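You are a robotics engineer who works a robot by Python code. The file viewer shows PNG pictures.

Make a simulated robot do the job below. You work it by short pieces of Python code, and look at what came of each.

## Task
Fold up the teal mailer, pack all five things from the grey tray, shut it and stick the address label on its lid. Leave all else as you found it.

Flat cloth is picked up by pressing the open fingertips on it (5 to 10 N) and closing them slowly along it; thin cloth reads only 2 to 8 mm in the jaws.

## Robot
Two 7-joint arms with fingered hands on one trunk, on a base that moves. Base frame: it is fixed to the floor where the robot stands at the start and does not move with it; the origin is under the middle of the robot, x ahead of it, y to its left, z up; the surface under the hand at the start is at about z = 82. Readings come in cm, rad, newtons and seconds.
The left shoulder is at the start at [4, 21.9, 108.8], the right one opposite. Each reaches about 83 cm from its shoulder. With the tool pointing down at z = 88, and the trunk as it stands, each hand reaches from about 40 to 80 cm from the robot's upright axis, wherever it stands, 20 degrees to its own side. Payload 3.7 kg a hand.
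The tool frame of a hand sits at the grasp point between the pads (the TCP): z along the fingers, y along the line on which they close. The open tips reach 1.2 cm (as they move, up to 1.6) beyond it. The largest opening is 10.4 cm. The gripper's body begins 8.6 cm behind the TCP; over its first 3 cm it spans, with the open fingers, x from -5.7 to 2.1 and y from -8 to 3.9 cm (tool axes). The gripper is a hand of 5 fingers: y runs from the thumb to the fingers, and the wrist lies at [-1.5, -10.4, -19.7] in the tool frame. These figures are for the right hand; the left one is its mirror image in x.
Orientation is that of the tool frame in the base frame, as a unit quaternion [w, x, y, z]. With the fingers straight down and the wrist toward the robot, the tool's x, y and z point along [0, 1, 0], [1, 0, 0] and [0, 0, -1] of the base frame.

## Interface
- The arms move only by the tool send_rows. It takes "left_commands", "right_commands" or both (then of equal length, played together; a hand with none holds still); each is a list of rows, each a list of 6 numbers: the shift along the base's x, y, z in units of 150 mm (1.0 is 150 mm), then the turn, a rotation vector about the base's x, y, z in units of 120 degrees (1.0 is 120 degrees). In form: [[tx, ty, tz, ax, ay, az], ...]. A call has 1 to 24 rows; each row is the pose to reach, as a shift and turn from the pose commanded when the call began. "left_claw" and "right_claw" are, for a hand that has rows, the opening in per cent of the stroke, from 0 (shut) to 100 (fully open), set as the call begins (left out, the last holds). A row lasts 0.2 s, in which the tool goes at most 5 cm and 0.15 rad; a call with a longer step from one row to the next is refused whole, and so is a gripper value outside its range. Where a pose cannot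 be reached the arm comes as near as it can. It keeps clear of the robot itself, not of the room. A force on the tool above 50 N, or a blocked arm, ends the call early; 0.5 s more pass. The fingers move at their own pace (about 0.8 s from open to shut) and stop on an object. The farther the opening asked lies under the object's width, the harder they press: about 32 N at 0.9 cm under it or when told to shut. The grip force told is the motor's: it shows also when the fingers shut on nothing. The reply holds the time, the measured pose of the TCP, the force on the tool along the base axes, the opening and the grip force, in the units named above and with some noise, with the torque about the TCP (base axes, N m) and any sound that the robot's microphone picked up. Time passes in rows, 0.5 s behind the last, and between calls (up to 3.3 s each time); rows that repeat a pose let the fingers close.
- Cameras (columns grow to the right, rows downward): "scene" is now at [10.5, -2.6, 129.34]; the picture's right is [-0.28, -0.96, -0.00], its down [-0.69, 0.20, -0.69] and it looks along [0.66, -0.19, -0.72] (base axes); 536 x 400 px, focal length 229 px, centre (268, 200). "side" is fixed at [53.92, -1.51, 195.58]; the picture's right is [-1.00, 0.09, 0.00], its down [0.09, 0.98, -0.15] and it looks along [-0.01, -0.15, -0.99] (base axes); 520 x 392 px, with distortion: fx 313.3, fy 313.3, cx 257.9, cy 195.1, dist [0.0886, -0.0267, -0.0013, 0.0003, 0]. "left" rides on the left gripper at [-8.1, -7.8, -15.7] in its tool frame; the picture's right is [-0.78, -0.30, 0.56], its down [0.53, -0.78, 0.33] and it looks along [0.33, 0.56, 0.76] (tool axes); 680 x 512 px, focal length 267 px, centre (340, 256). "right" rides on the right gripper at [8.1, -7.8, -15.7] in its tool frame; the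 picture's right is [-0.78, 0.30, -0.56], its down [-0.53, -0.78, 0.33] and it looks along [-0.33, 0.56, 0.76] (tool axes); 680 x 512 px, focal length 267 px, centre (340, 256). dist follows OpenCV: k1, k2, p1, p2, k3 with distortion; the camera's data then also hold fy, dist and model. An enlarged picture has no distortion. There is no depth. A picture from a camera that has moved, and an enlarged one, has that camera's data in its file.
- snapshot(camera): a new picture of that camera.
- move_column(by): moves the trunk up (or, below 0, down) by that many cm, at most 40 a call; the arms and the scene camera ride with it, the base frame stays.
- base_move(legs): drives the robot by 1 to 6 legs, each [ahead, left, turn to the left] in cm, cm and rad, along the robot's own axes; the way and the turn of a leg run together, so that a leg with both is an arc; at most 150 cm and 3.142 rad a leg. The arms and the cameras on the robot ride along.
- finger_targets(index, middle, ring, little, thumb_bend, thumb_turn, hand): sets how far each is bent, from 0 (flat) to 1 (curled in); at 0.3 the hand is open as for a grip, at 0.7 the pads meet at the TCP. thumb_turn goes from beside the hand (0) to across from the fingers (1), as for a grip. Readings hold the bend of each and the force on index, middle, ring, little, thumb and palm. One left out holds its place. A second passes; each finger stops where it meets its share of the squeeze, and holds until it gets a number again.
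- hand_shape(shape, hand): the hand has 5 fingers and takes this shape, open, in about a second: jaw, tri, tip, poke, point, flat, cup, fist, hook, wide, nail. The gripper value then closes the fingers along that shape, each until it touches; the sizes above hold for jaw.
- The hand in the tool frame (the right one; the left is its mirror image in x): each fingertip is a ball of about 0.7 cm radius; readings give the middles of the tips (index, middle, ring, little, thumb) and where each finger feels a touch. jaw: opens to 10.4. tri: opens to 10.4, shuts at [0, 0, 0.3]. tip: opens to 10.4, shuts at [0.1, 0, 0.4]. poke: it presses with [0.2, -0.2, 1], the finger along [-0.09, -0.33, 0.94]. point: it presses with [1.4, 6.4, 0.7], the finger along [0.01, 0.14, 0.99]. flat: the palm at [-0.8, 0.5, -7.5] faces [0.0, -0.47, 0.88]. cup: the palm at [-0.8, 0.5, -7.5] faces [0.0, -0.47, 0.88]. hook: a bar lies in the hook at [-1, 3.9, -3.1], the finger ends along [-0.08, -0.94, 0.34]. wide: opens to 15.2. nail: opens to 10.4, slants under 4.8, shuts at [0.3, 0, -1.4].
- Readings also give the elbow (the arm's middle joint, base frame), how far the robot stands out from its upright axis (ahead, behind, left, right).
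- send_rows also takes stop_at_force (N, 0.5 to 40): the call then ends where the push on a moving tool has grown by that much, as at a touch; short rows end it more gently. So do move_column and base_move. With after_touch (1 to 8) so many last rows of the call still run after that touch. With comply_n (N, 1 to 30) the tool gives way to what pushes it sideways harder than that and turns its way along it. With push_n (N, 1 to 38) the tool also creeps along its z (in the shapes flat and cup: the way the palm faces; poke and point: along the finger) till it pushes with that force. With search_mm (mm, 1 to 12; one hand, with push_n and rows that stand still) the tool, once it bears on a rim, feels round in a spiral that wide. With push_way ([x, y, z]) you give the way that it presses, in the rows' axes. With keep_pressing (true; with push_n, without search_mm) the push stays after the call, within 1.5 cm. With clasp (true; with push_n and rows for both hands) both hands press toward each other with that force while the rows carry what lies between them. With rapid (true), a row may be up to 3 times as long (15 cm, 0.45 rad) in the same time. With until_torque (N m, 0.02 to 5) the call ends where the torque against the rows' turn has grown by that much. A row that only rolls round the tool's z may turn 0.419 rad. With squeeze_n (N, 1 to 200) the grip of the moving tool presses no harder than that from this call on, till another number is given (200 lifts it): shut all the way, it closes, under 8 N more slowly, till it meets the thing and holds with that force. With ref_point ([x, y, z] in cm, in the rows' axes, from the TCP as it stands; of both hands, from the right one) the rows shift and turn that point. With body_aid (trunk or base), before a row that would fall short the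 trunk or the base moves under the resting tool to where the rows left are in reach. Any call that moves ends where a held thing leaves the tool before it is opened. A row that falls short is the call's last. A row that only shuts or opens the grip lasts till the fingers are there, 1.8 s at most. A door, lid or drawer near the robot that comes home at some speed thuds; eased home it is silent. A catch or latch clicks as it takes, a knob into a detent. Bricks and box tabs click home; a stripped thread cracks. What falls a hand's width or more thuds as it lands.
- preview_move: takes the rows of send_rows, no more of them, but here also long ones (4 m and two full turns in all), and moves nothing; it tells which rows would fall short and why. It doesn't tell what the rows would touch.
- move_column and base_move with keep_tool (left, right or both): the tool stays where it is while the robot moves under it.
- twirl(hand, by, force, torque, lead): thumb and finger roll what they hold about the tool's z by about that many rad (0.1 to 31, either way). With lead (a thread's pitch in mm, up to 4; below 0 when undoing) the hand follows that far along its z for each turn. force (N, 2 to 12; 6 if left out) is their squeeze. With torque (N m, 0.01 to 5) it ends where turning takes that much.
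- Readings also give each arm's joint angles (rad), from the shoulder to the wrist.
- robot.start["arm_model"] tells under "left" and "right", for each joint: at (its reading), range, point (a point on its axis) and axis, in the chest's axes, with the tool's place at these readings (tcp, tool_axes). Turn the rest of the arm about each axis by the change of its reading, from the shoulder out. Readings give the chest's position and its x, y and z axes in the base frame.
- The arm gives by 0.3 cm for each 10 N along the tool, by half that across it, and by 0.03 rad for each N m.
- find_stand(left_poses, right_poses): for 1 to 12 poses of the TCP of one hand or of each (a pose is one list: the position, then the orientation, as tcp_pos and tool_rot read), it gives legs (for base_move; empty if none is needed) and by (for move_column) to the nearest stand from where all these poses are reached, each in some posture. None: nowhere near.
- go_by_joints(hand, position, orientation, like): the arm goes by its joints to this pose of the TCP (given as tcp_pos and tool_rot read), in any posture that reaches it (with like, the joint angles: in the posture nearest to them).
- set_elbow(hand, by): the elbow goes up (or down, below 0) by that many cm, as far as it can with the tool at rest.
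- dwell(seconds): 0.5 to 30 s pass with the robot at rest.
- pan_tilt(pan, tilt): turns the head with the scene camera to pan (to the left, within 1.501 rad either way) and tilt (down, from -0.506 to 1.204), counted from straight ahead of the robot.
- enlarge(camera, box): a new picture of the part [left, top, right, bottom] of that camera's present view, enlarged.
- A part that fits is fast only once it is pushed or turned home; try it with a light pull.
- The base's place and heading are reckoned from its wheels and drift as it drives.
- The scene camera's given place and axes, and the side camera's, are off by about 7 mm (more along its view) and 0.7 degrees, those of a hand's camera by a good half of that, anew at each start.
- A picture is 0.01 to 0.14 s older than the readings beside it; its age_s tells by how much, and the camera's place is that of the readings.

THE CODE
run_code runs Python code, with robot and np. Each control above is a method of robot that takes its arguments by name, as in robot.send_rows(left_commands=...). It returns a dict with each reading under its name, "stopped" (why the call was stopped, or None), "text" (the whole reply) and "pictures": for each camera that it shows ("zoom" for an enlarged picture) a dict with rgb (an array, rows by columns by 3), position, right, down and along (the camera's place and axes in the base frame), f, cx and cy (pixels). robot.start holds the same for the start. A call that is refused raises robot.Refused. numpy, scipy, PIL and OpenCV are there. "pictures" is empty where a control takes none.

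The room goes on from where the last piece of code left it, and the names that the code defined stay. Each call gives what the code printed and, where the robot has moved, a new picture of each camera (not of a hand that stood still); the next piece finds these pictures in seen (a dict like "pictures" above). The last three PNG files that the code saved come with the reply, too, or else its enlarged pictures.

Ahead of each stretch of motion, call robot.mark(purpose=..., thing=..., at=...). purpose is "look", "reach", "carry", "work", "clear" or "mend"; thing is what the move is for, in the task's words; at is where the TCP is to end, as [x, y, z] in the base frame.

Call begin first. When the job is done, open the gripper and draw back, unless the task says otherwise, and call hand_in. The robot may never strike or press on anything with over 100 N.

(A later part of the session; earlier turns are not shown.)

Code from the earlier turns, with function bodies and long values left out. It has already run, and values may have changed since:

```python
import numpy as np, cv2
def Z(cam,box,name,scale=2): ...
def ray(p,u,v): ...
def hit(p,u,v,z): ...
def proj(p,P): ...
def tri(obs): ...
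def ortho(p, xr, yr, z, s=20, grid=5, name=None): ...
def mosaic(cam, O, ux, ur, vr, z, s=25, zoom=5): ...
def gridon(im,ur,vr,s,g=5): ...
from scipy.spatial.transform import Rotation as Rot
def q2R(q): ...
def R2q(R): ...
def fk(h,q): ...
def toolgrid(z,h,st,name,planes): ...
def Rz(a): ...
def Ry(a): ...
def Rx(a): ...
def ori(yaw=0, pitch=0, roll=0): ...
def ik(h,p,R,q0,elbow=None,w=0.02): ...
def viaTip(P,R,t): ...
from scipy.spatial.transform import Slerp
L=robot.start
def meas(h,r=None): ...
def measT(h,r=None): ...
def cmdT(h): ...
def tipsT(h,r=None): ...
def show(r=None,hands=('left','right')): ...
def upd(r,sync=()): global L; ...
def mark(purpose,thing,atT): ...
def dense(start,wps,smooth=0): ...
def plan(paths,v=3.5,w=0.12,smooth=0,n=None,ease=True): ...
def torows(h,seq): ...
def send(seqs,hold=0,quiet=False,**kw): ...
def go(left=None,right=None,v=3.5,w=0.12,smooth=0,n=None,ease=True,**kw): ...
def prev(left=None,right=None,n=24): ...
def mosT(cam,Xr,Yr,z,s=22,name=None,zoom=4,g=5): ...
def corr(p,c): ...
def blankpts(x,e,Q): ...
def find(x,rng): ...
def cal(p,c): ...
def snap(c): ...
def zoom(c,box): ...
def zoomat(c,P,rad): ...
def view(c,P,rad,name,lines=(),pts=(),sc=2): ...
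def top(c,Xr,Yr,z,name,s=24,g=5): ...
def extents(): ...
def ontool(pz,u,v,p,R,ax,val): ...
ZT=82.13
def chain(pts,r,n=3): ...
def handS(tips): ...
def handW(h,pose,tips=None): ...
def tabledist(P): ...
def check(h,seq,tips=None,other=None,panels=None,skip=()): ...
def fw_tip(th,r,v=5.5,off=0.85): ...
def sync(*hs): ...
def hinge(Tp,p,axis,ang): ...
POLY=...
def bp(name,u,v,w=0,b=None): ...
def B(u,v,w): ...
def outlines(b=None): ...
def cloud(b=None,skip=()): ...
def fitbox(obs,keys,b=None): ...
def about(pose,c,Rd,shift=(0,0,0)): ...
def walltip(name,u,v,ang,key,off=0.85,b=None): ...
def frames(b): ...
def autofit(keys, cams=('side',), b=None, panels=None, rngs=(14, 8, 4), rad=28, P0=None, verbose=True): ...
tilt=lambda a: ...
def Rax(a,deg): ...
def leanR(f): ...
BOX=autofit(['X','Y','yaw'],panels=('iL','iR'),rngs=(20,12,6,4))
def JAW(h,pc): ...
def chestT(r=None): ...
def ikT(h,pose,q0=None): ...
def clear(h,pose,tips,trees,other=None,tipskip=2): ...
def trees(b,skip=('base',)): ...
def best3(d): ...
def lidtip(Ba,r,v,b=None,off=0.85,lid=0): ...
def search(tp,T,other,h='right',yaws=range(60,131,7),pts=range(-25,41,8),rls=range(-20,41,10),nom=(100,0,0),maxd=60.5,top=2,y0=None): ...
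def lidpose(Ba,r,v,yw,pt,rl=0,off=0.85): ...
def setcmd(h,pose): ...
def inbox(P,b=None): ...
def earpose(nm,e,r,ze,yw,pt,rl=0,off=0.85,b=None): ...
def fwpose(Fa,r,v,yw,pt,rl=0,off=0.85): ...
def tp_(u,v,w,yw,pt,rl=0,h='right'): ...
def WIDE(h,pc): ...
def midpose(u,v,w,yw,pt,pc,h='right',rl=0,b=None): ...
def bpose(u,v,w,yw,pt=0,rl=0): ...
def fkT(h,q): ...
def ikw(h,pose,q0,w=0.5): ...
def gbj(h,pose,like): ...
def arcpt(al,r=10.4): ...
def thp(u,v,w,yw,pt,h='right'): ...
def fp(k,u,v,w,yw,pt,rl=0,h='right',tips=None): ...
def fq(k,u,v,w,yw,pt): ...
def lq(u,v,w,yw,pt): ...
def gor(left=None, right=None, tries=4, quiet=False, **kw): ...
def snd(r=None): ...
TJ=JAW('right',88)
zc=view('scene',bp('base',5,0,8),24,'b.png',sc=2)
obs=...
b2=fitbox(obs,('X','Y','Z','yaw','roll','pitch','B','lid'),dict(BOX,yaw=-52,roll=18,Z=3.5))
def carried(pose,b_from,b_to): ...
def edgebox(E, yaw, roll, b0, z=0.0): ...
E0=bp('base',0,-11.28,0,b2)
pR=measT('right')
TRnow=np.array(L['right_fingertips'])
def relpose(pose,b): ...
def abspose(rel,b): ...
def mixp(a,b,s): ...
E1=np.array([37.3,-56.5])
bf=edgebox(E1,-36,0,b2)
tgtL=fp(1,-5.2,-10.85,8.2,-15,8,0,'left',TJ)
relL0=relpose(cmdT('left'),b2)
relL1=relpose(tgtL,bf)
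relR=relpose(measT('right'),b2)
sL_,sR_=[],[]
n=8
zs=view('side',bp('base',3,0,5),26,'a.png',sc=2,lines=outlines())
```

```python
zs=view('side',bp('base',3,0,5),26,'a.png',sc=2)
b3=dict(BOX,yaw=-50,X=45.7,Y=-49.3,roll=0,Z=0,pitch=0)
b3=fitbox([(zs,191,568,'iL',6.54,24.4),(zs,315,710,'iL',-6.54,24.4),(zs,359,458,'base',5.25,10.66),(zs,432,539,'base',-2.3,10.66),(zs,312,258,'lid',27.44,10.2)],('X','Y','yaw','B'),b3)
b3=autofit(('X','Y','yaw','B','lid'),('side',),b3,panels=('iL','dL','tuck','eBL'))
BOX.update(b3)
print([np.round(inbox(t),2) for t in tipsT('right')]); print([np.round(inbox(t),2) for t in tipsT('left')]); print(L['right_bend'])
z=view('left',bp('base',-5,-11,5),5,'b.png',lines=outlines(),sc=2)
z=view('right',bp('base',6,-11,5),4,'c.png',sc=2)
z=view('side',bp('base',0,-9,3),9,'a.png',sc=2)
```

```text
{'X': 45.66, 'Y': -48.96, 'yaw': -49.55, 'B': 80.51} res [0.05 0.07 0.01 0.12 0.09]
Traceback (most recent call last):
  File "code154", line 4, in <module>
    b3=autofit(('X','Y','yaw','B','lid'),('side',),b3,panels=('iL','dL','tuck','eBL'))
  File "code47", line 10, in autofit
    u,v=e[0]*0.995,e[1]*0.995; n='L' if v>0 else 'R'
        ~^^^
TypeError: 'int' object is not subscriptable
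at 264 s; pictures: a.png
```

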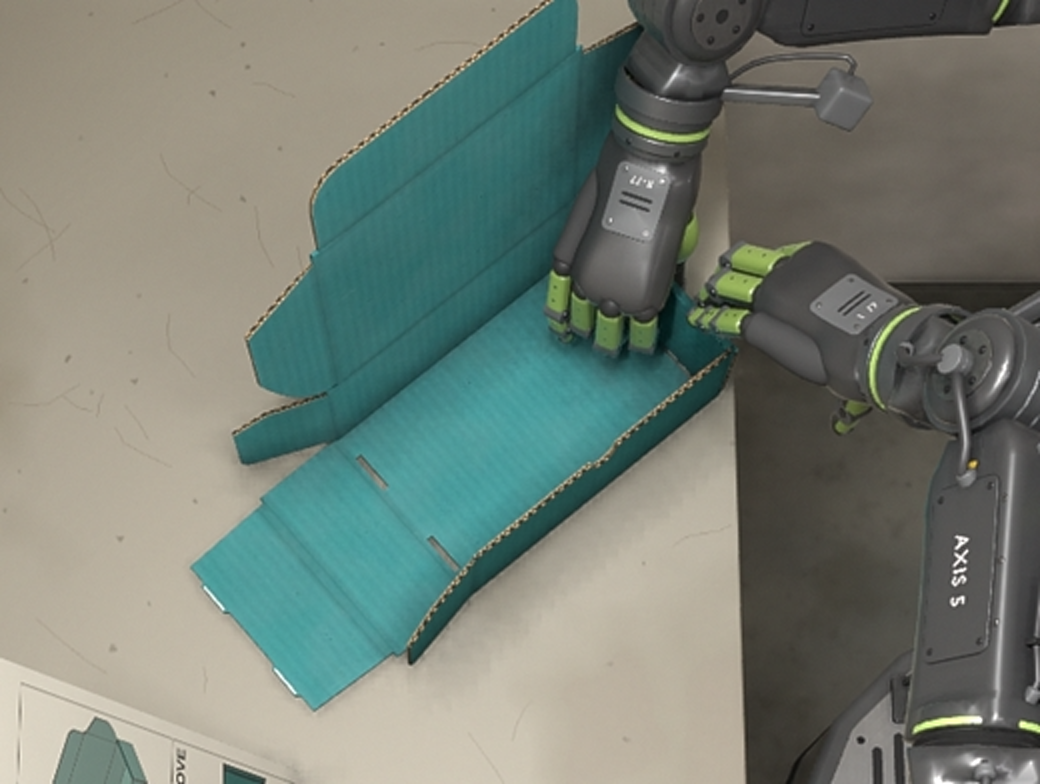

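```python
import linecache
import re
exec(''.join(linecache.getlines('code18')[2:10]))
b3=autofit(('X','Y','yaw','B','lid'),('side','scene'),b3,panels=('iL','dL','tuck','eBL'))
BOX.update(b3)
print([np.round(inbox(t),2) for t in tipsT('right')]); print([np.round(inbox(t),2) for t in tipsT('left')]); print(L['right_bend'])
z=view('left',bp('base',-5,-11,5),5,'b.png',lines=outlines(),sc=2)
z=view('right',bp('base',6,-11,5),4,'c.png',sc=2)
z=view('side',bp('base',0,-9,3),9,'a.png',sc=2)
```

```text
{'X': 45.71, 'Y': -48.86, 'yaw': -49.77, 'B': 87.24, 'lid': -3.84} [85, 77] med res 0.25
[array([ -0.9 , -10.23,   1.92]), array([  0.82, -10.04,   2.48]), array([ 2.24, -9.34,  2.56]), array([ 2.26, -5.5 ,  2.27]), array([ -0.92, -12.23,   1.36])]
[array([ -4.76, -14.09,   8.08]), array([ -4.7 , -12.42,   8.17]), array([ -4.59, -10.75,   8.54]), array([-5.03, -9.17, 10.11]), array([-15.42, -13.2 ,   6.82])]
[0.74, 0.77, 0.76, 0.55, 0.7, 0.94]
at 264 s; pictures: b.png, c.png, a.png
```

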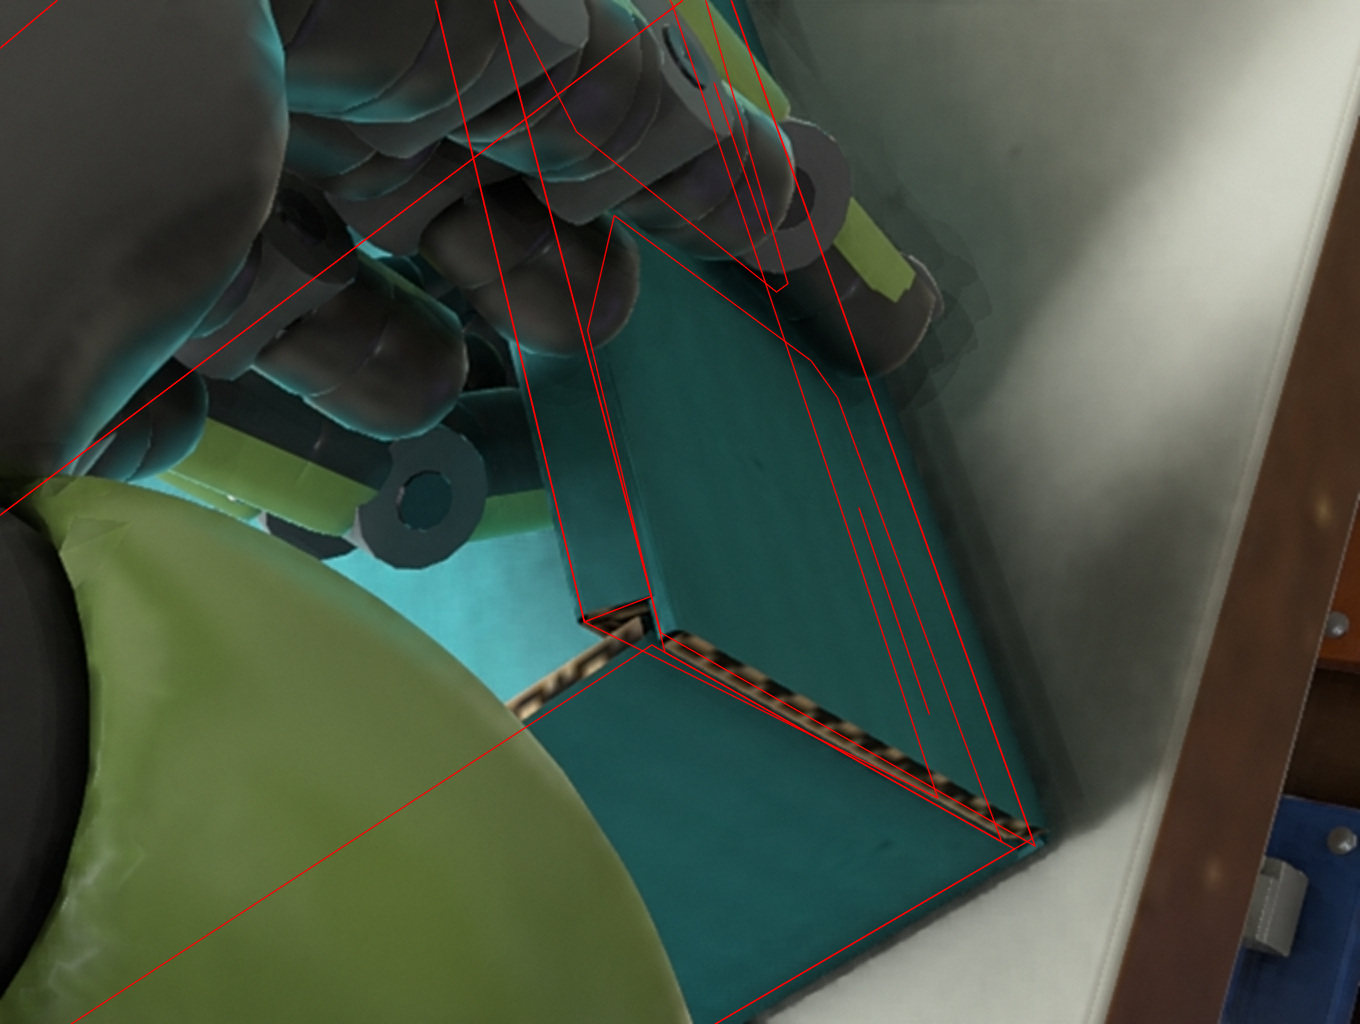

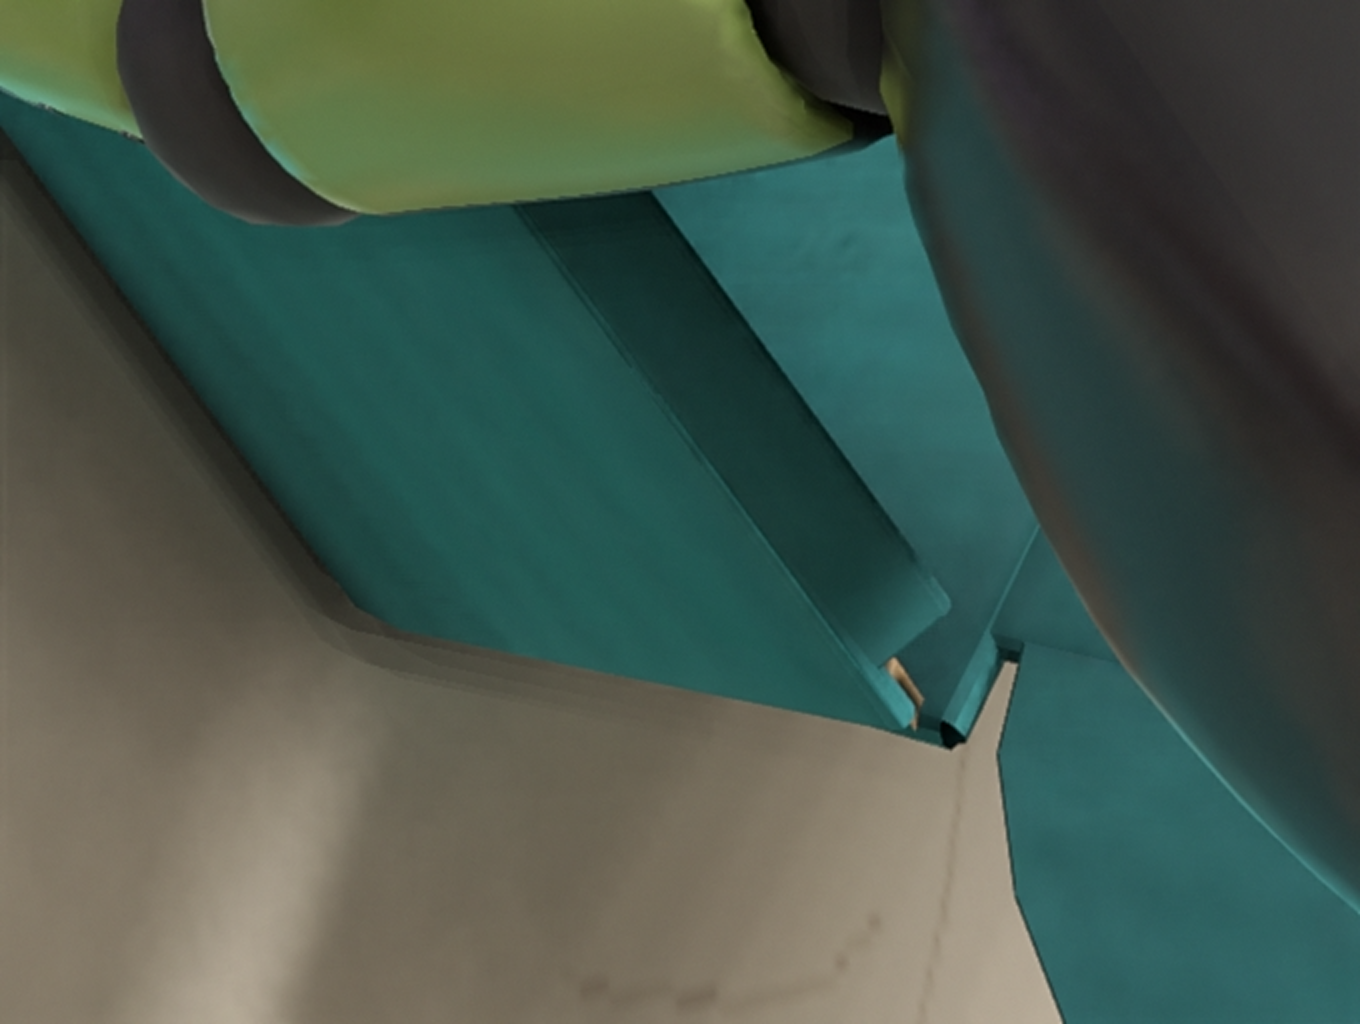

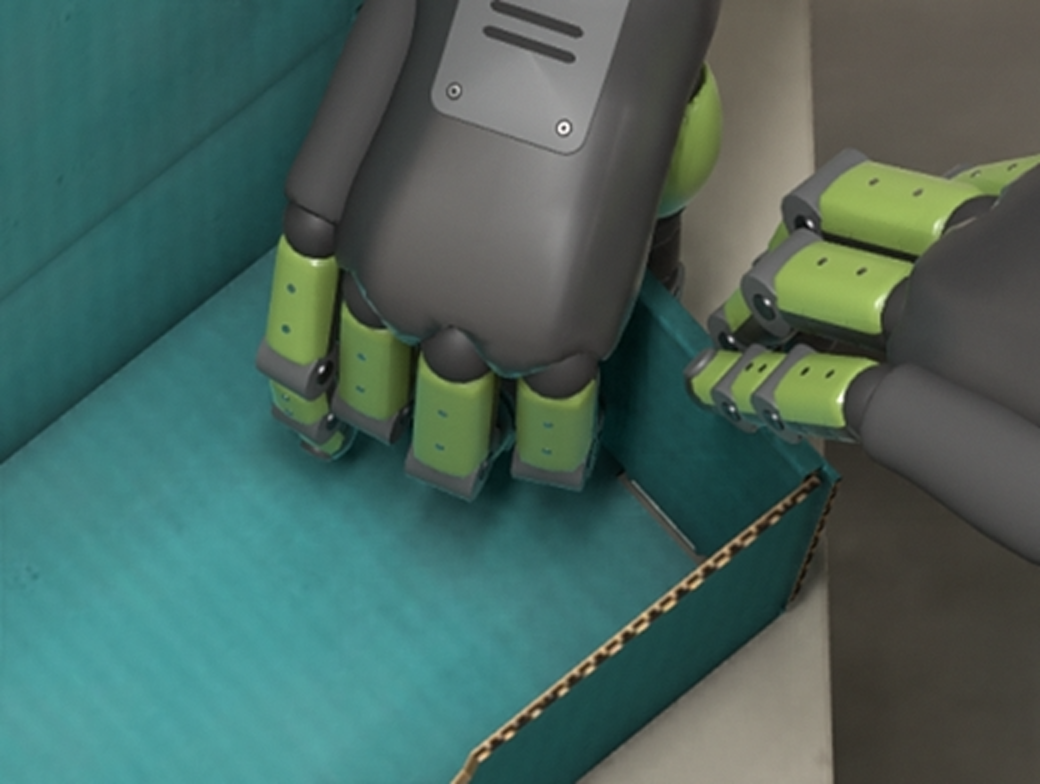

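```python
oth=handW('right',measT('right')); tr=trees(BOX)
for u in (-4.8,-5.4):
  for yw in (-1,10):
    for pt in (8,16):
        ps=fp(1,u,-10.85,7.2,yw,pt,0,'left',TJ); q,e,pts,mg=ikT('left',ps); c=clear('left',ps,JAW('left',88),tr,oth)
        print(u,yw,pt,'mg',np.round(mg,2),'other %.2f F %.2f'%(c['other'],c['F']))
```

```text
-4.8 -1 8 mg 0.44 other 0.99 F 1.80
-4.8 -1 16 mg 0.49 other 1.23 F 1.80
-4.8 10 8 mg 0.36 other 1.28 F 1.76
-4.8 10 16 mg 0.41 other 1.54 F 1.72
-5.4 -1 8 mg 0.45 other 1.52 F 1.26
-5.4 -1 16 mg 0.5 other 1.76 F 1.26
-5.4 10 8 mg 0.38 other 1.82 F 1.26
-5.4 10 16 mg 0.42 other 2.08 F 1.24
at 264 s; pictures: none, as the robot has not moved
```

```python
w1=fp(1,-4.65,-10.95,8.1,-1,8,0,'left',TJ); w2=fp(1,-4.65,-10.8,7.45,-1,8,0,'left',TJ)
mark('work','top of the right inner wall of the teal mailer',w2[0])
r=go(left=[w1,w2],n=3,quiet=True); print(r['stopped'],snd(),np.round(inbox(tipsT('left')[1]),2),L['left_finger forces'])
r=send({'left':[w2]*6},push_n=18,push_way=[0,0,-1],keep_pressing=True); print(snd())
print([np.round(inbox(t),2) for t in tipsT('right')]); print([np.round(inbox(t),2) for t in tipsT('left')]); print(L['text'][-300:])
z=view('left',bp('base',-5,-11,5),5,'b.png',sc=2)
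z=view('right',bp('base',2,-11,5),7,'c.png',sc=2)
z=view('side',bp('base',0,-9,3),9,'a.png',sc=2)
```

```text
None [] [ -4.73 -10.99   7.48] [0.1, 1.0, 0.1, 0.0, 0.0, 0.0]
t 267.6 stopped: None | chest [-11.  -29.4 118.2]
  left T [ 30.15 -49.1   89.07] dcmd [0. 0. 0.] drot 0.000 F [-1.6  5.  18.6] w 8.79 ff [0.0, 18.5, 0.0, 0.1, 0.0, 0.0] elb [ 23.  -8. 107.] q [ 1.21  0.05 -1.58  1.68  0.59 -1.02  0.93]
  right T [ 37.77 -55.08  83.77] dcmd [ 0.13 -0.03 -0.1 ] drot 0.005 F [ 1.5 -2.  -0.1] w 0.45 ff [12.9, 4.5, 0.0, 0.0, 17.0, 0.0] elb [  9. -71.  99.] q [ 0.63  0.68 -0.46  1.44  1.33 -1.48 -0.85]
  > left_touch: [-, [1.19, 5.42, 1.17], -, -, -]
  > right_touch: [[0.89, -0.29, 0.17], [-0.62, -1.01, -0.29], -, -, [1.2, -1.05, 0.44]]
  > left joints allow a turn about the tool's z of: [1.92, -1.222]
[]
[array([ -0.92, -10.22,   1.8 ]), array([  0.79, -10.03,   2.38]), array([ 2.22, -9.34,  2.46]), array([ 2.25, -5.5 ,  2.16]), array([ -0.94, -12.22,   1.25])]
[array([ -4.61, -12.82,   7.35]), array([ -4.56, -10.88,   7.48]), array([-4.45, -9.48,  7.83]), array([-4.96, -7.89,  9.37]), array([-15.2 , -11.93,   5.64])]
1.92, -1.222]
trunk travel left (down, up): [-41.8, 5.3]
robot x, y, heading: [-13.97, -28.41, -0.097]
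stands out: [56.6, 33.1, 27.9, 48.8]
chest position: [-13.62, -28.3, 118.18]
chest axes: [[0.995, -0.0995, -0.0008], [0.0995, 0.995, 0.0005], [0.0008, -0.0006, 1.0]]
head pan, tilt: [-0.284, 0.806]
at 268 s; pictures: scene, left, side, b.png, c.png, a.png
```

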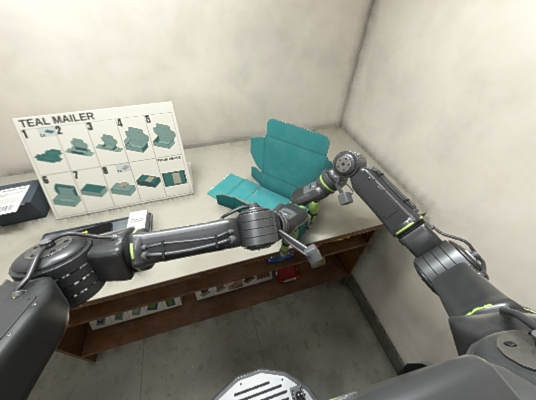

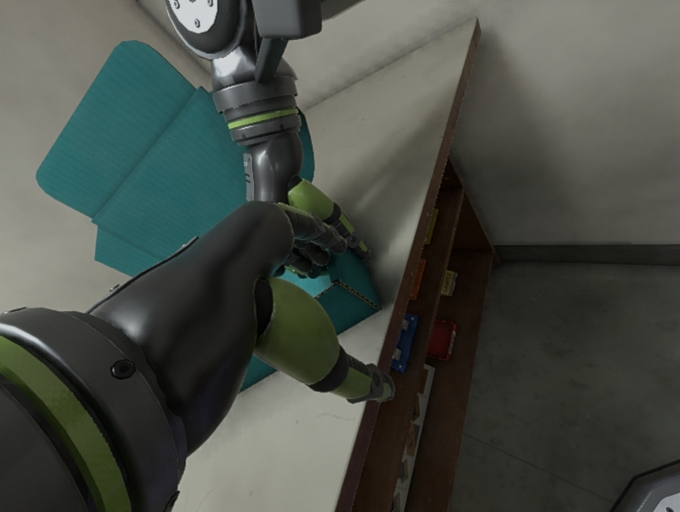

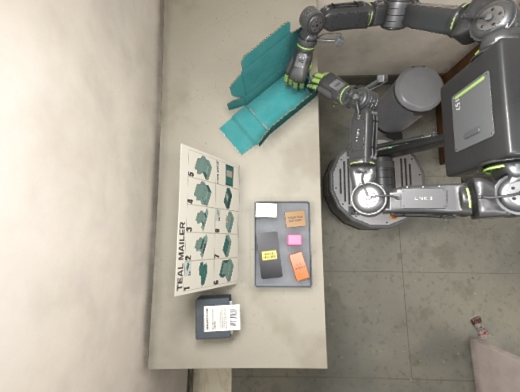

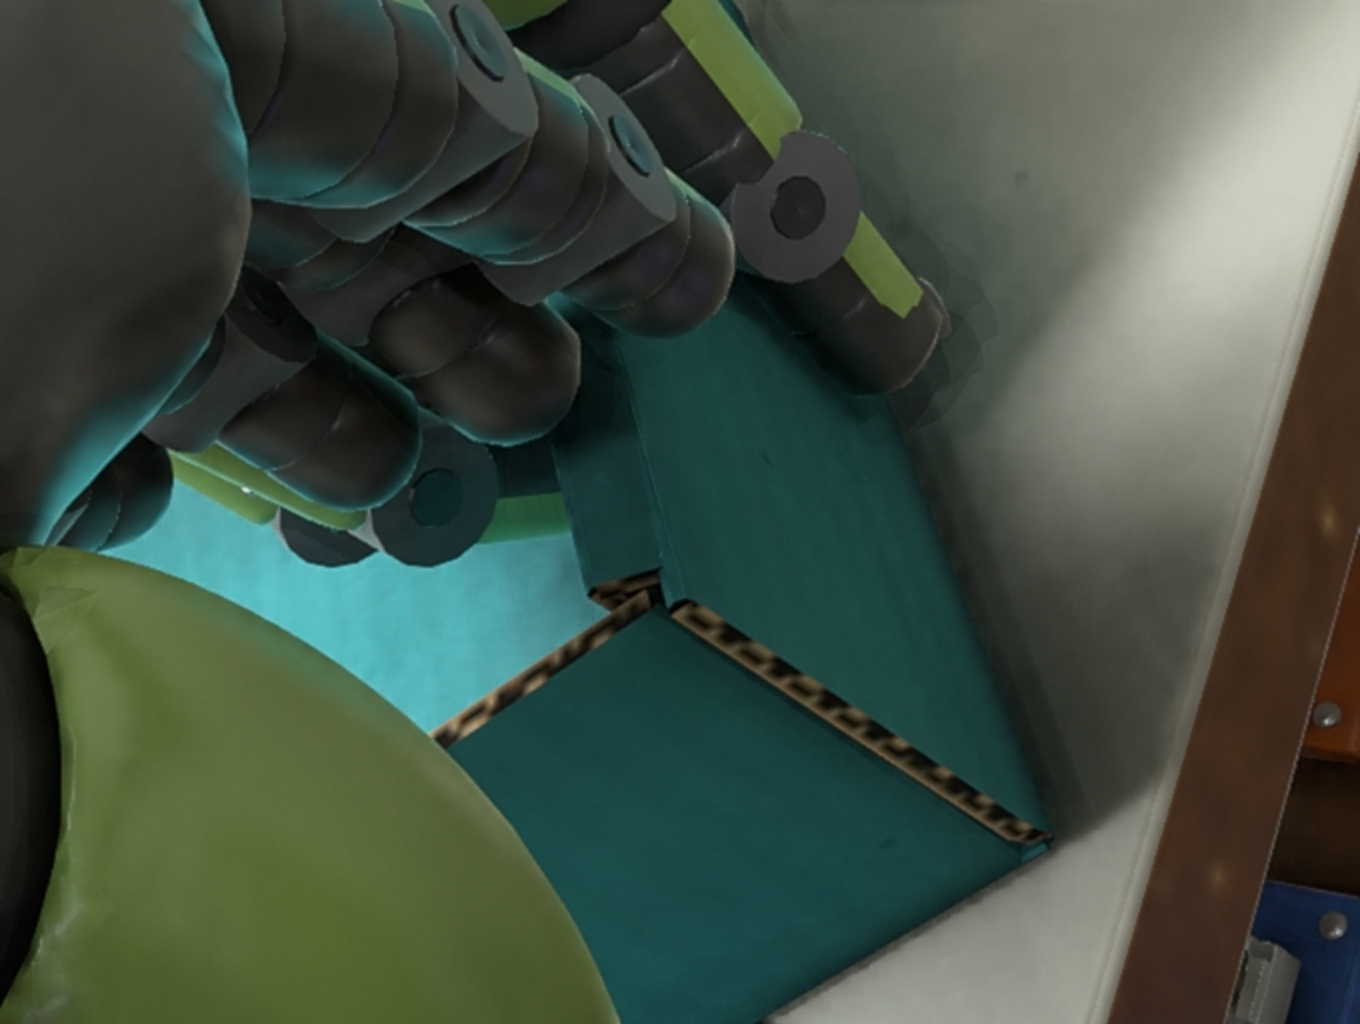

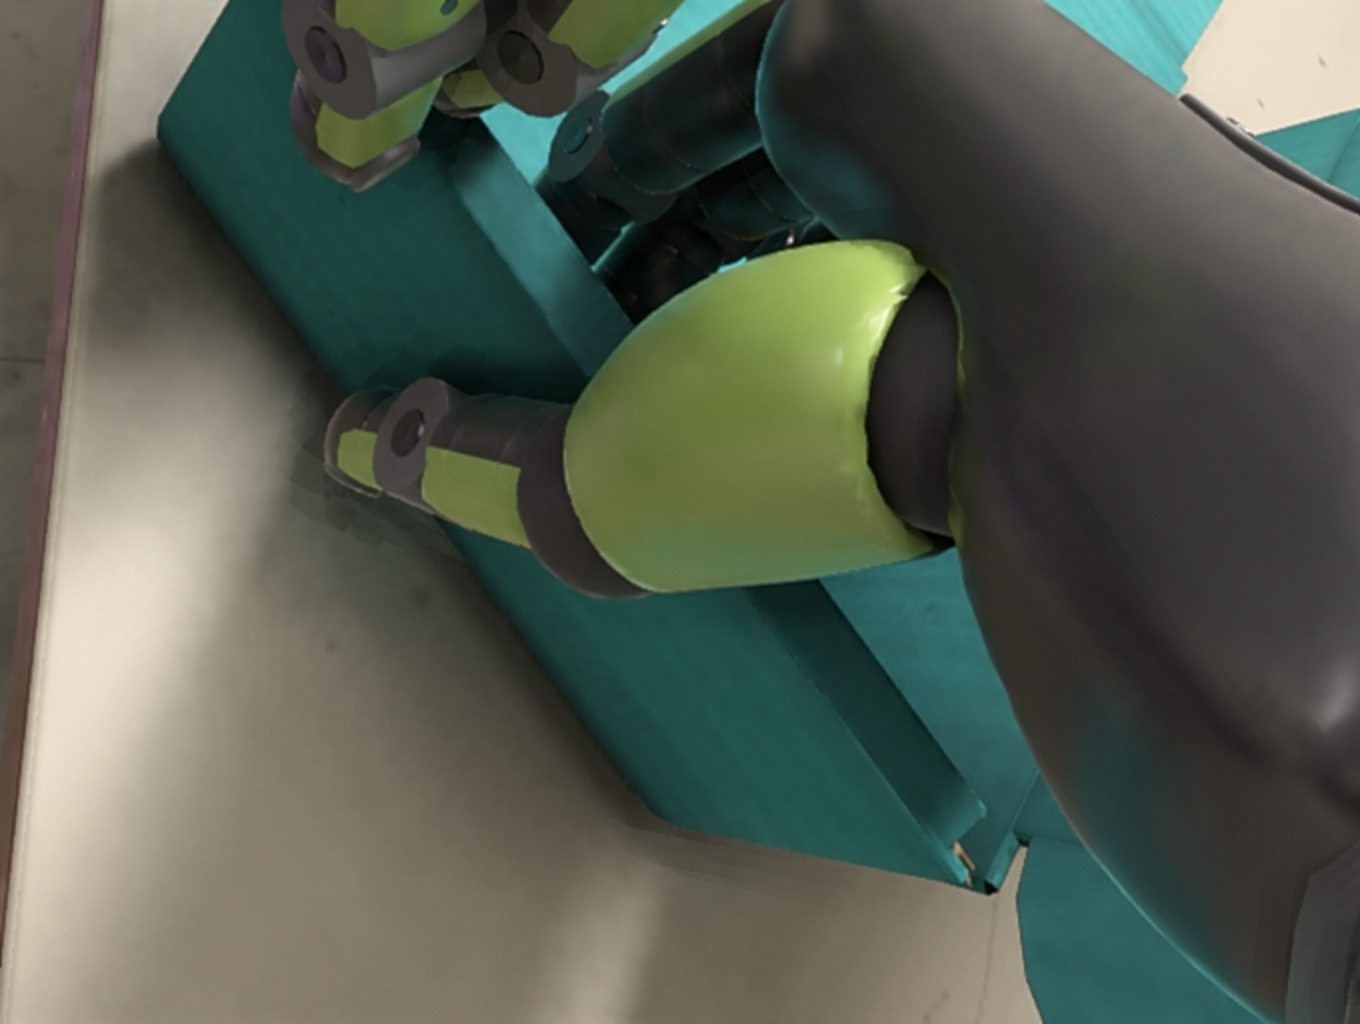

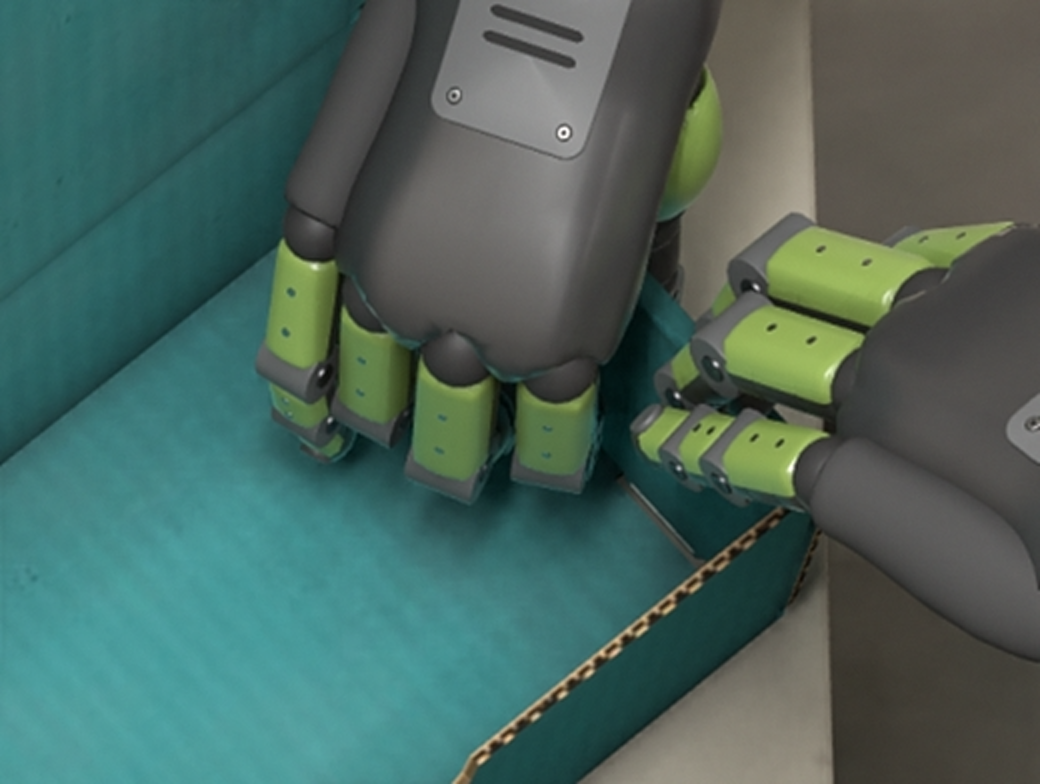

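```python
r=send({'right':[cmdT('right')]*3},squeeze_n=9); print(snd())
print([np.round(inbox(t),2) for t in tipsT('right')]); print([np.round(inbox(t),2) for t in tipsT('left')]); print(L['right_bend'])
z=view('left',bp('base',-5,-11,5),5,'b.png',sc=2)
z=view('side',bp('base',-3,-10,1),5,'a.png',sc=2)
```

```text
t 268.5 stopped: None | chest [-11.  -29.4 118.2]
  left T [ 30.17 -49.05  89.09] dcmd [0.02 0.05 0.02] drot 0.005 F [-3.2  4.9 17.3] w 8.88 ff [0.0, 18.2, 0.0, 0.0, 0.1, 0.0] elb [ 23.  -8. 107.] q [ 1.21  0.05 -1.58  1.69  0.58 -1.02  0.93]
  right T [ 37.75 -55.07  83.78] dcmd [ 0.11 -0.01 -0.09] drot 0.005 F [ 2.2 -1.7  0.4] w 0.56 ff [6.6, 4.3, 0.1, 0.0, 10.5, 0.0] elb [  9. -71.  99.] q [ 0.63  0.68 -0.46  1.44  1.33 -1.48 -0.85]
  > left_touch: [-, [1.12, 5.35, 1.18], -, -, -]
  > right_touch: [[0.75, -0.27, -0.14], [-0.7, -0.93, -0.33], -, -, [1.02, -1.14, 0.43]]
  > right joints allow a turn about the tool's z of: [1.92, -2.094]
[]
[array([ -0.95, -10.23,   1.81]), array([  0.77, -10.04,   2.39]), array([ 2.19, -9.34,  2.47]), array([ 2.21, -5.5 ,  2.17]), array([ -0.89, -12.3 ,   1.27])]
[array([ -4.63, -12.76,   7.37]), array([ -4.57, -11.06,   7.44]), array([-4.49, -9.42,  7.86]), array([-5.01, -7.84,  9.41]), array([-15.23, -11.9 ,   5.65])]
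[0.73, 0.77, 0.76, 0.55, 0.7, 0.94]
at 269 s; pictures: scene, side, b.png, a.png
```

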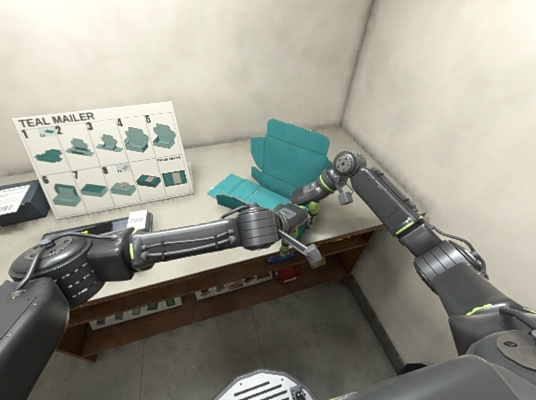

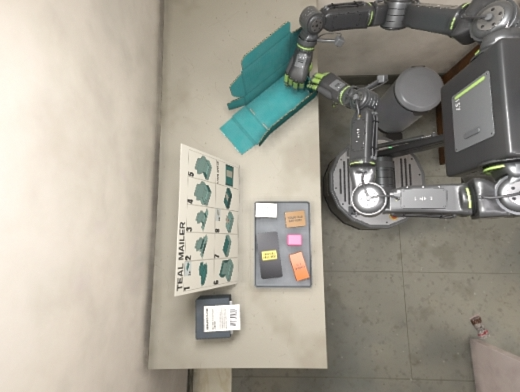

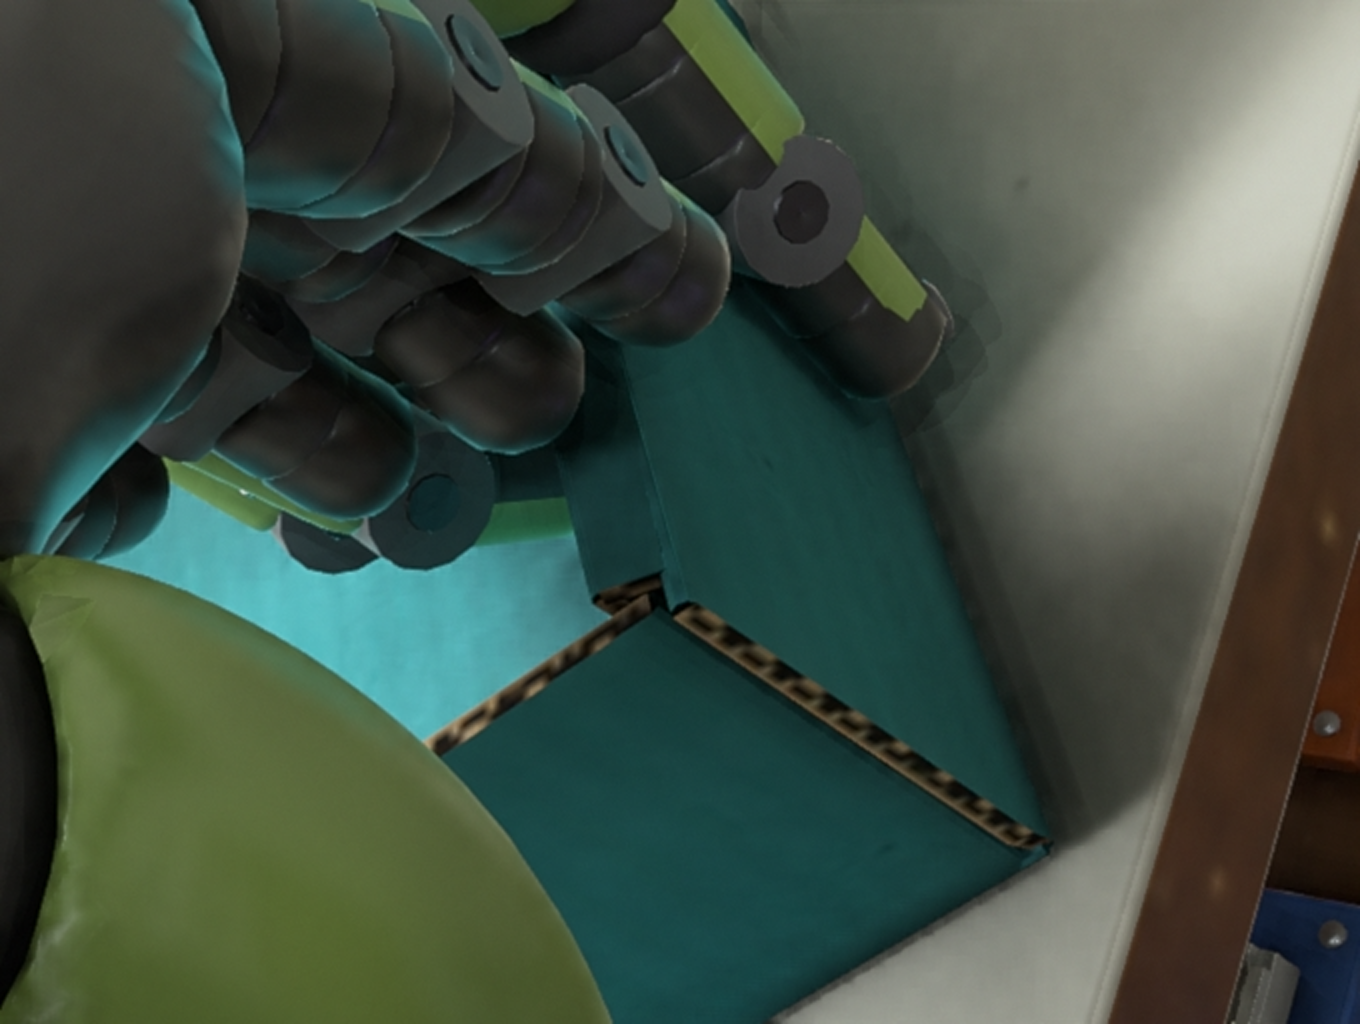

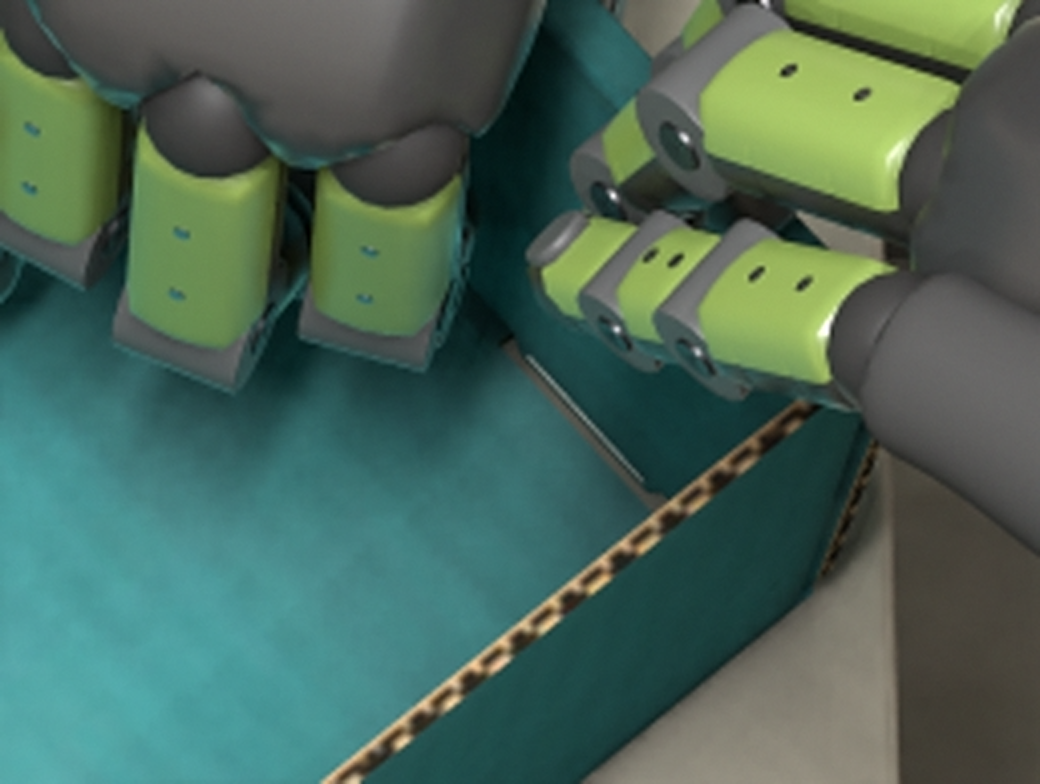

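```python
mark('mend','right inner wall of the teal mailer',measT('left')[0])
r=send({'left':[cmdT('left')]*2},push_n=2,push_way=[0,0,-1],keep_pressing=True,quiet=True); print(snd(),L['left_ft_force'])
r=upd(robot.finger_targets(index=.69,middle=.72,ring=.70,hand='right')); show(); print(snd())
print([np.round(inbox(t),2) for t in tipsT('right')]); print([np.round(inbox(t),2) for t in tipsT('left')]); print(L['right_bend'])
z=view('left',bp('base',-5,-11,5),5,'b.png',sc=2)
z=view('side',bp('base',-3,-10,1),5,'a.png',sc=2)
```

```text
[] [-0.1, 2.5, 6.5]
t 270.5 stopped: None | chest [-10.9 -29.5 118.1]
  left T [ 30.13 -49.01  89.36] dcmd [-0.02 -0.01  0.1 ] drot 0.015 F [-1.   0.2  2.8] w 8.92 ff [0.1, 2.8, 0.1, 0.0, 0.0, 0.0] elb [ 23.  -8. 108.] q [ 1.23  0.04 -1.57  1.68  0.63 -1.04  0.91]
  right T [ 37.76 -55.09  83.84] dcmd [ 0.12 -0.04 -0.03] drot 0.003 F [ 0.  -0.3  0. ] w 1.44 ff [0.0, 0.8, 0.1, 0.0, 0.9, 0.0] elb [  9. -71.  99.] q [ 0.63  0.68 -0.46  1.44  1.33 -1.48 -0.84]
  > left_touch: [-, [1.06, 5.54, 1.24], -, -, -]
  > right_touch: [-, [-0.54, -0.45, 0.43], -, -, [1.08, -1.22, 0.42]]
[]
[array([-1.51, -9.57,  1.44]), array([ 0.39, -9.51,  1.85]), array([ 2.  , -8.61,  1.96]), array([ 2.25, -5.51,  2.23]), array([ -0.9 , -12.42,   1.37])]
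[array([ -4.68, -12.77,   7.46]), array([ -4.59, -11.05,   7.47]), array([-4.51, -9.44,  7.92]), array([-4.97, -7.85,  9.48]), array([-15.33, -11.91,   6.12])]
[0.7, 0.74, 0.73, 0.55, 0.7, 0.93]
at 271 s; pictures: scene, right, side, b.png, a.png
```

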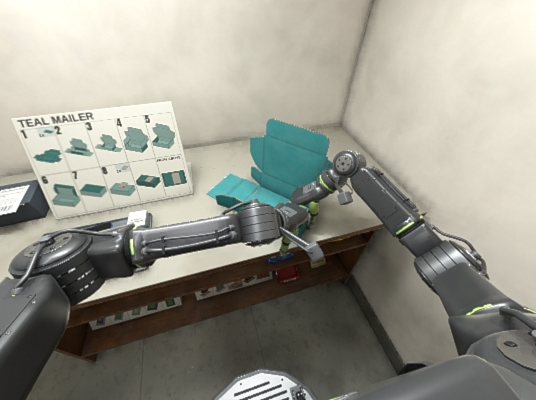

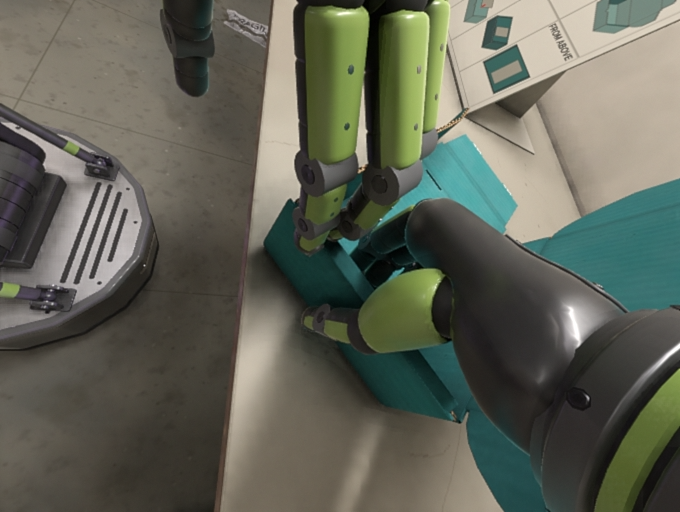

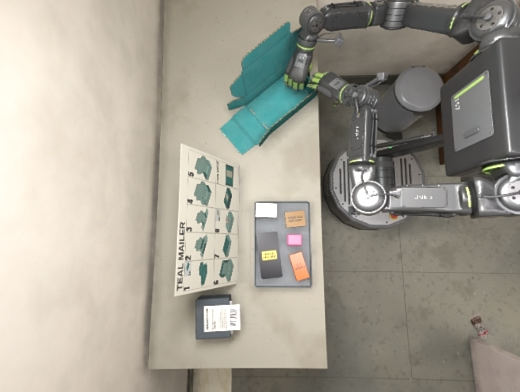

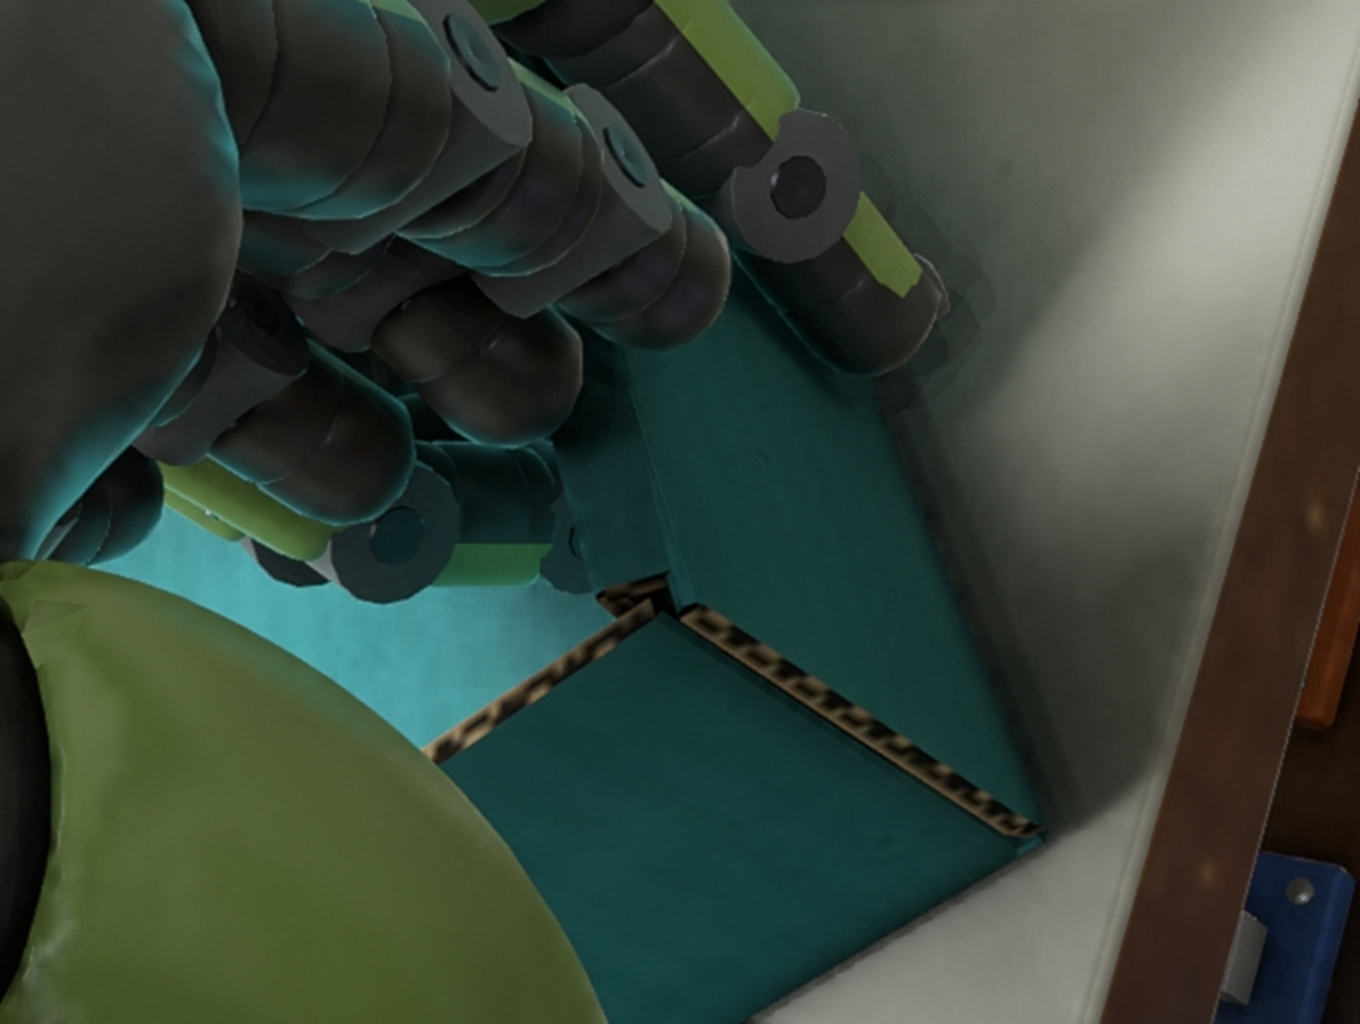

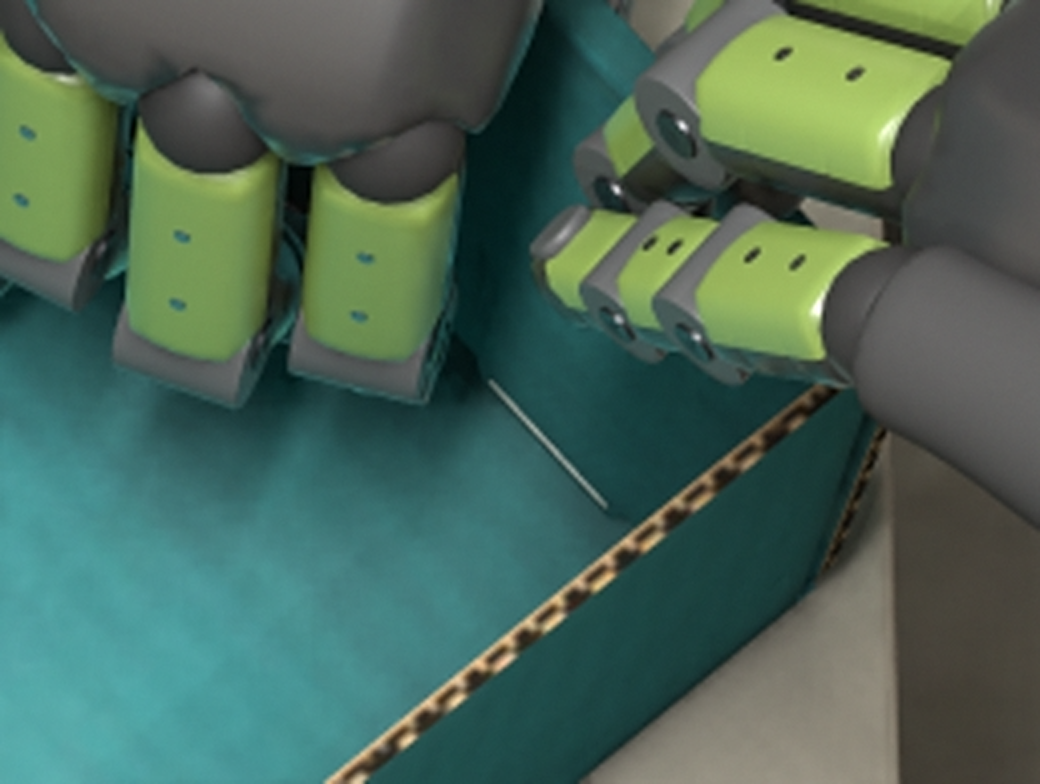

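```python
mark('work','right inner wall of the teal mailer',measT('left')[0])
p,R=cmdT('left'); vv=Rz(BOX['yaw'])[:,1]
r=send({'left':[(p+0.25*vv,R)]*4},push_n=24,push_way=[0,0,-1],keep_pressing=True,quiet=True); print(snd(),L['left_ft_force'],np.round(inbox(tipsT('left')[1]),2))
r=send({'right':[cmdT('right')]},squeeze_n=28,quiet=True); print(snd(),r['stopped'])
r=upd(robot.finger_targets(index=.76,middle=.78,hand='right')); show(); print(snd())
print([np.round(inbox(t),2) for t in tipsT('right')]); print([np.round(inbox(t),2) for t in tipsT('left')]); print(L['right_bend'])
z=view('left',bp('base',-5,-11,5),5,'b.png',sc=2)
z=view('side',bp('base',-3,-10,1),5,'a.png',sc=2)
```

```text
[] [-3.8, 2.8, 19.4] [ -4.81 -10.98   7.27]
[] None
t 274.5 stopped: None | chest [-11.1 -29.2 118.2]
  left T [ 30.27 -48.99  88.85] dcmd [ 0.26 -0.02  0.04] drot 0.014 F [-4.   3.1 23. ] w 8.91 ff [0.0, 22.9, 0.1, 0.2, 0.0, 0.1] elb [ 23.  -8. 107.] q [ 1.19  0.06 -1.58  1.69  0.56 -1.    0.92]
  right T [ 37.73 -55.    83.84] dcmd [ 0.09  0.06 -0.03] drot 0.009 F [3.3 4.6 0.3] w 1.13 ff [4.6, 5.8, 0.0, 0.1, 4.8, 0.0] elb [  9. -70.  99.] q [ 0.63  0.68 -0.46  1.43  1.33 -1.48 -0.85]
  > left_touch: [-, [1.1, 5.55, 1.18], -, -, -]
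  > right_touch: [[0.74, -0.17, 0.12], [-0.57, -0.81, -0.12], -, -, [0.82, -1.85, -2.59]]
[]
[array([-1.12, -9.89,  1.62]), array([ 0.56, -9.83,  2.23]), array([ 1.7 , -8.09,  1.28]), array([ 2.15, -5.47,  2.25]), array([ -0.92, -12.51,   1.32])]
[array([ -4.63, -12.67,   7.23]), array([ -4.52, -10.92,   7.28]), array([-4.47, -9.33,  7.7 ]), array([-5.  , -7.74,  9.24]), array([-15.18, -11.75,   5.32])]
[0.72, 0.76, 0.7, 0.55, 0.7, 0.92]
at 274 s; pictures: scene, right, left, side, b.png, a.png
```

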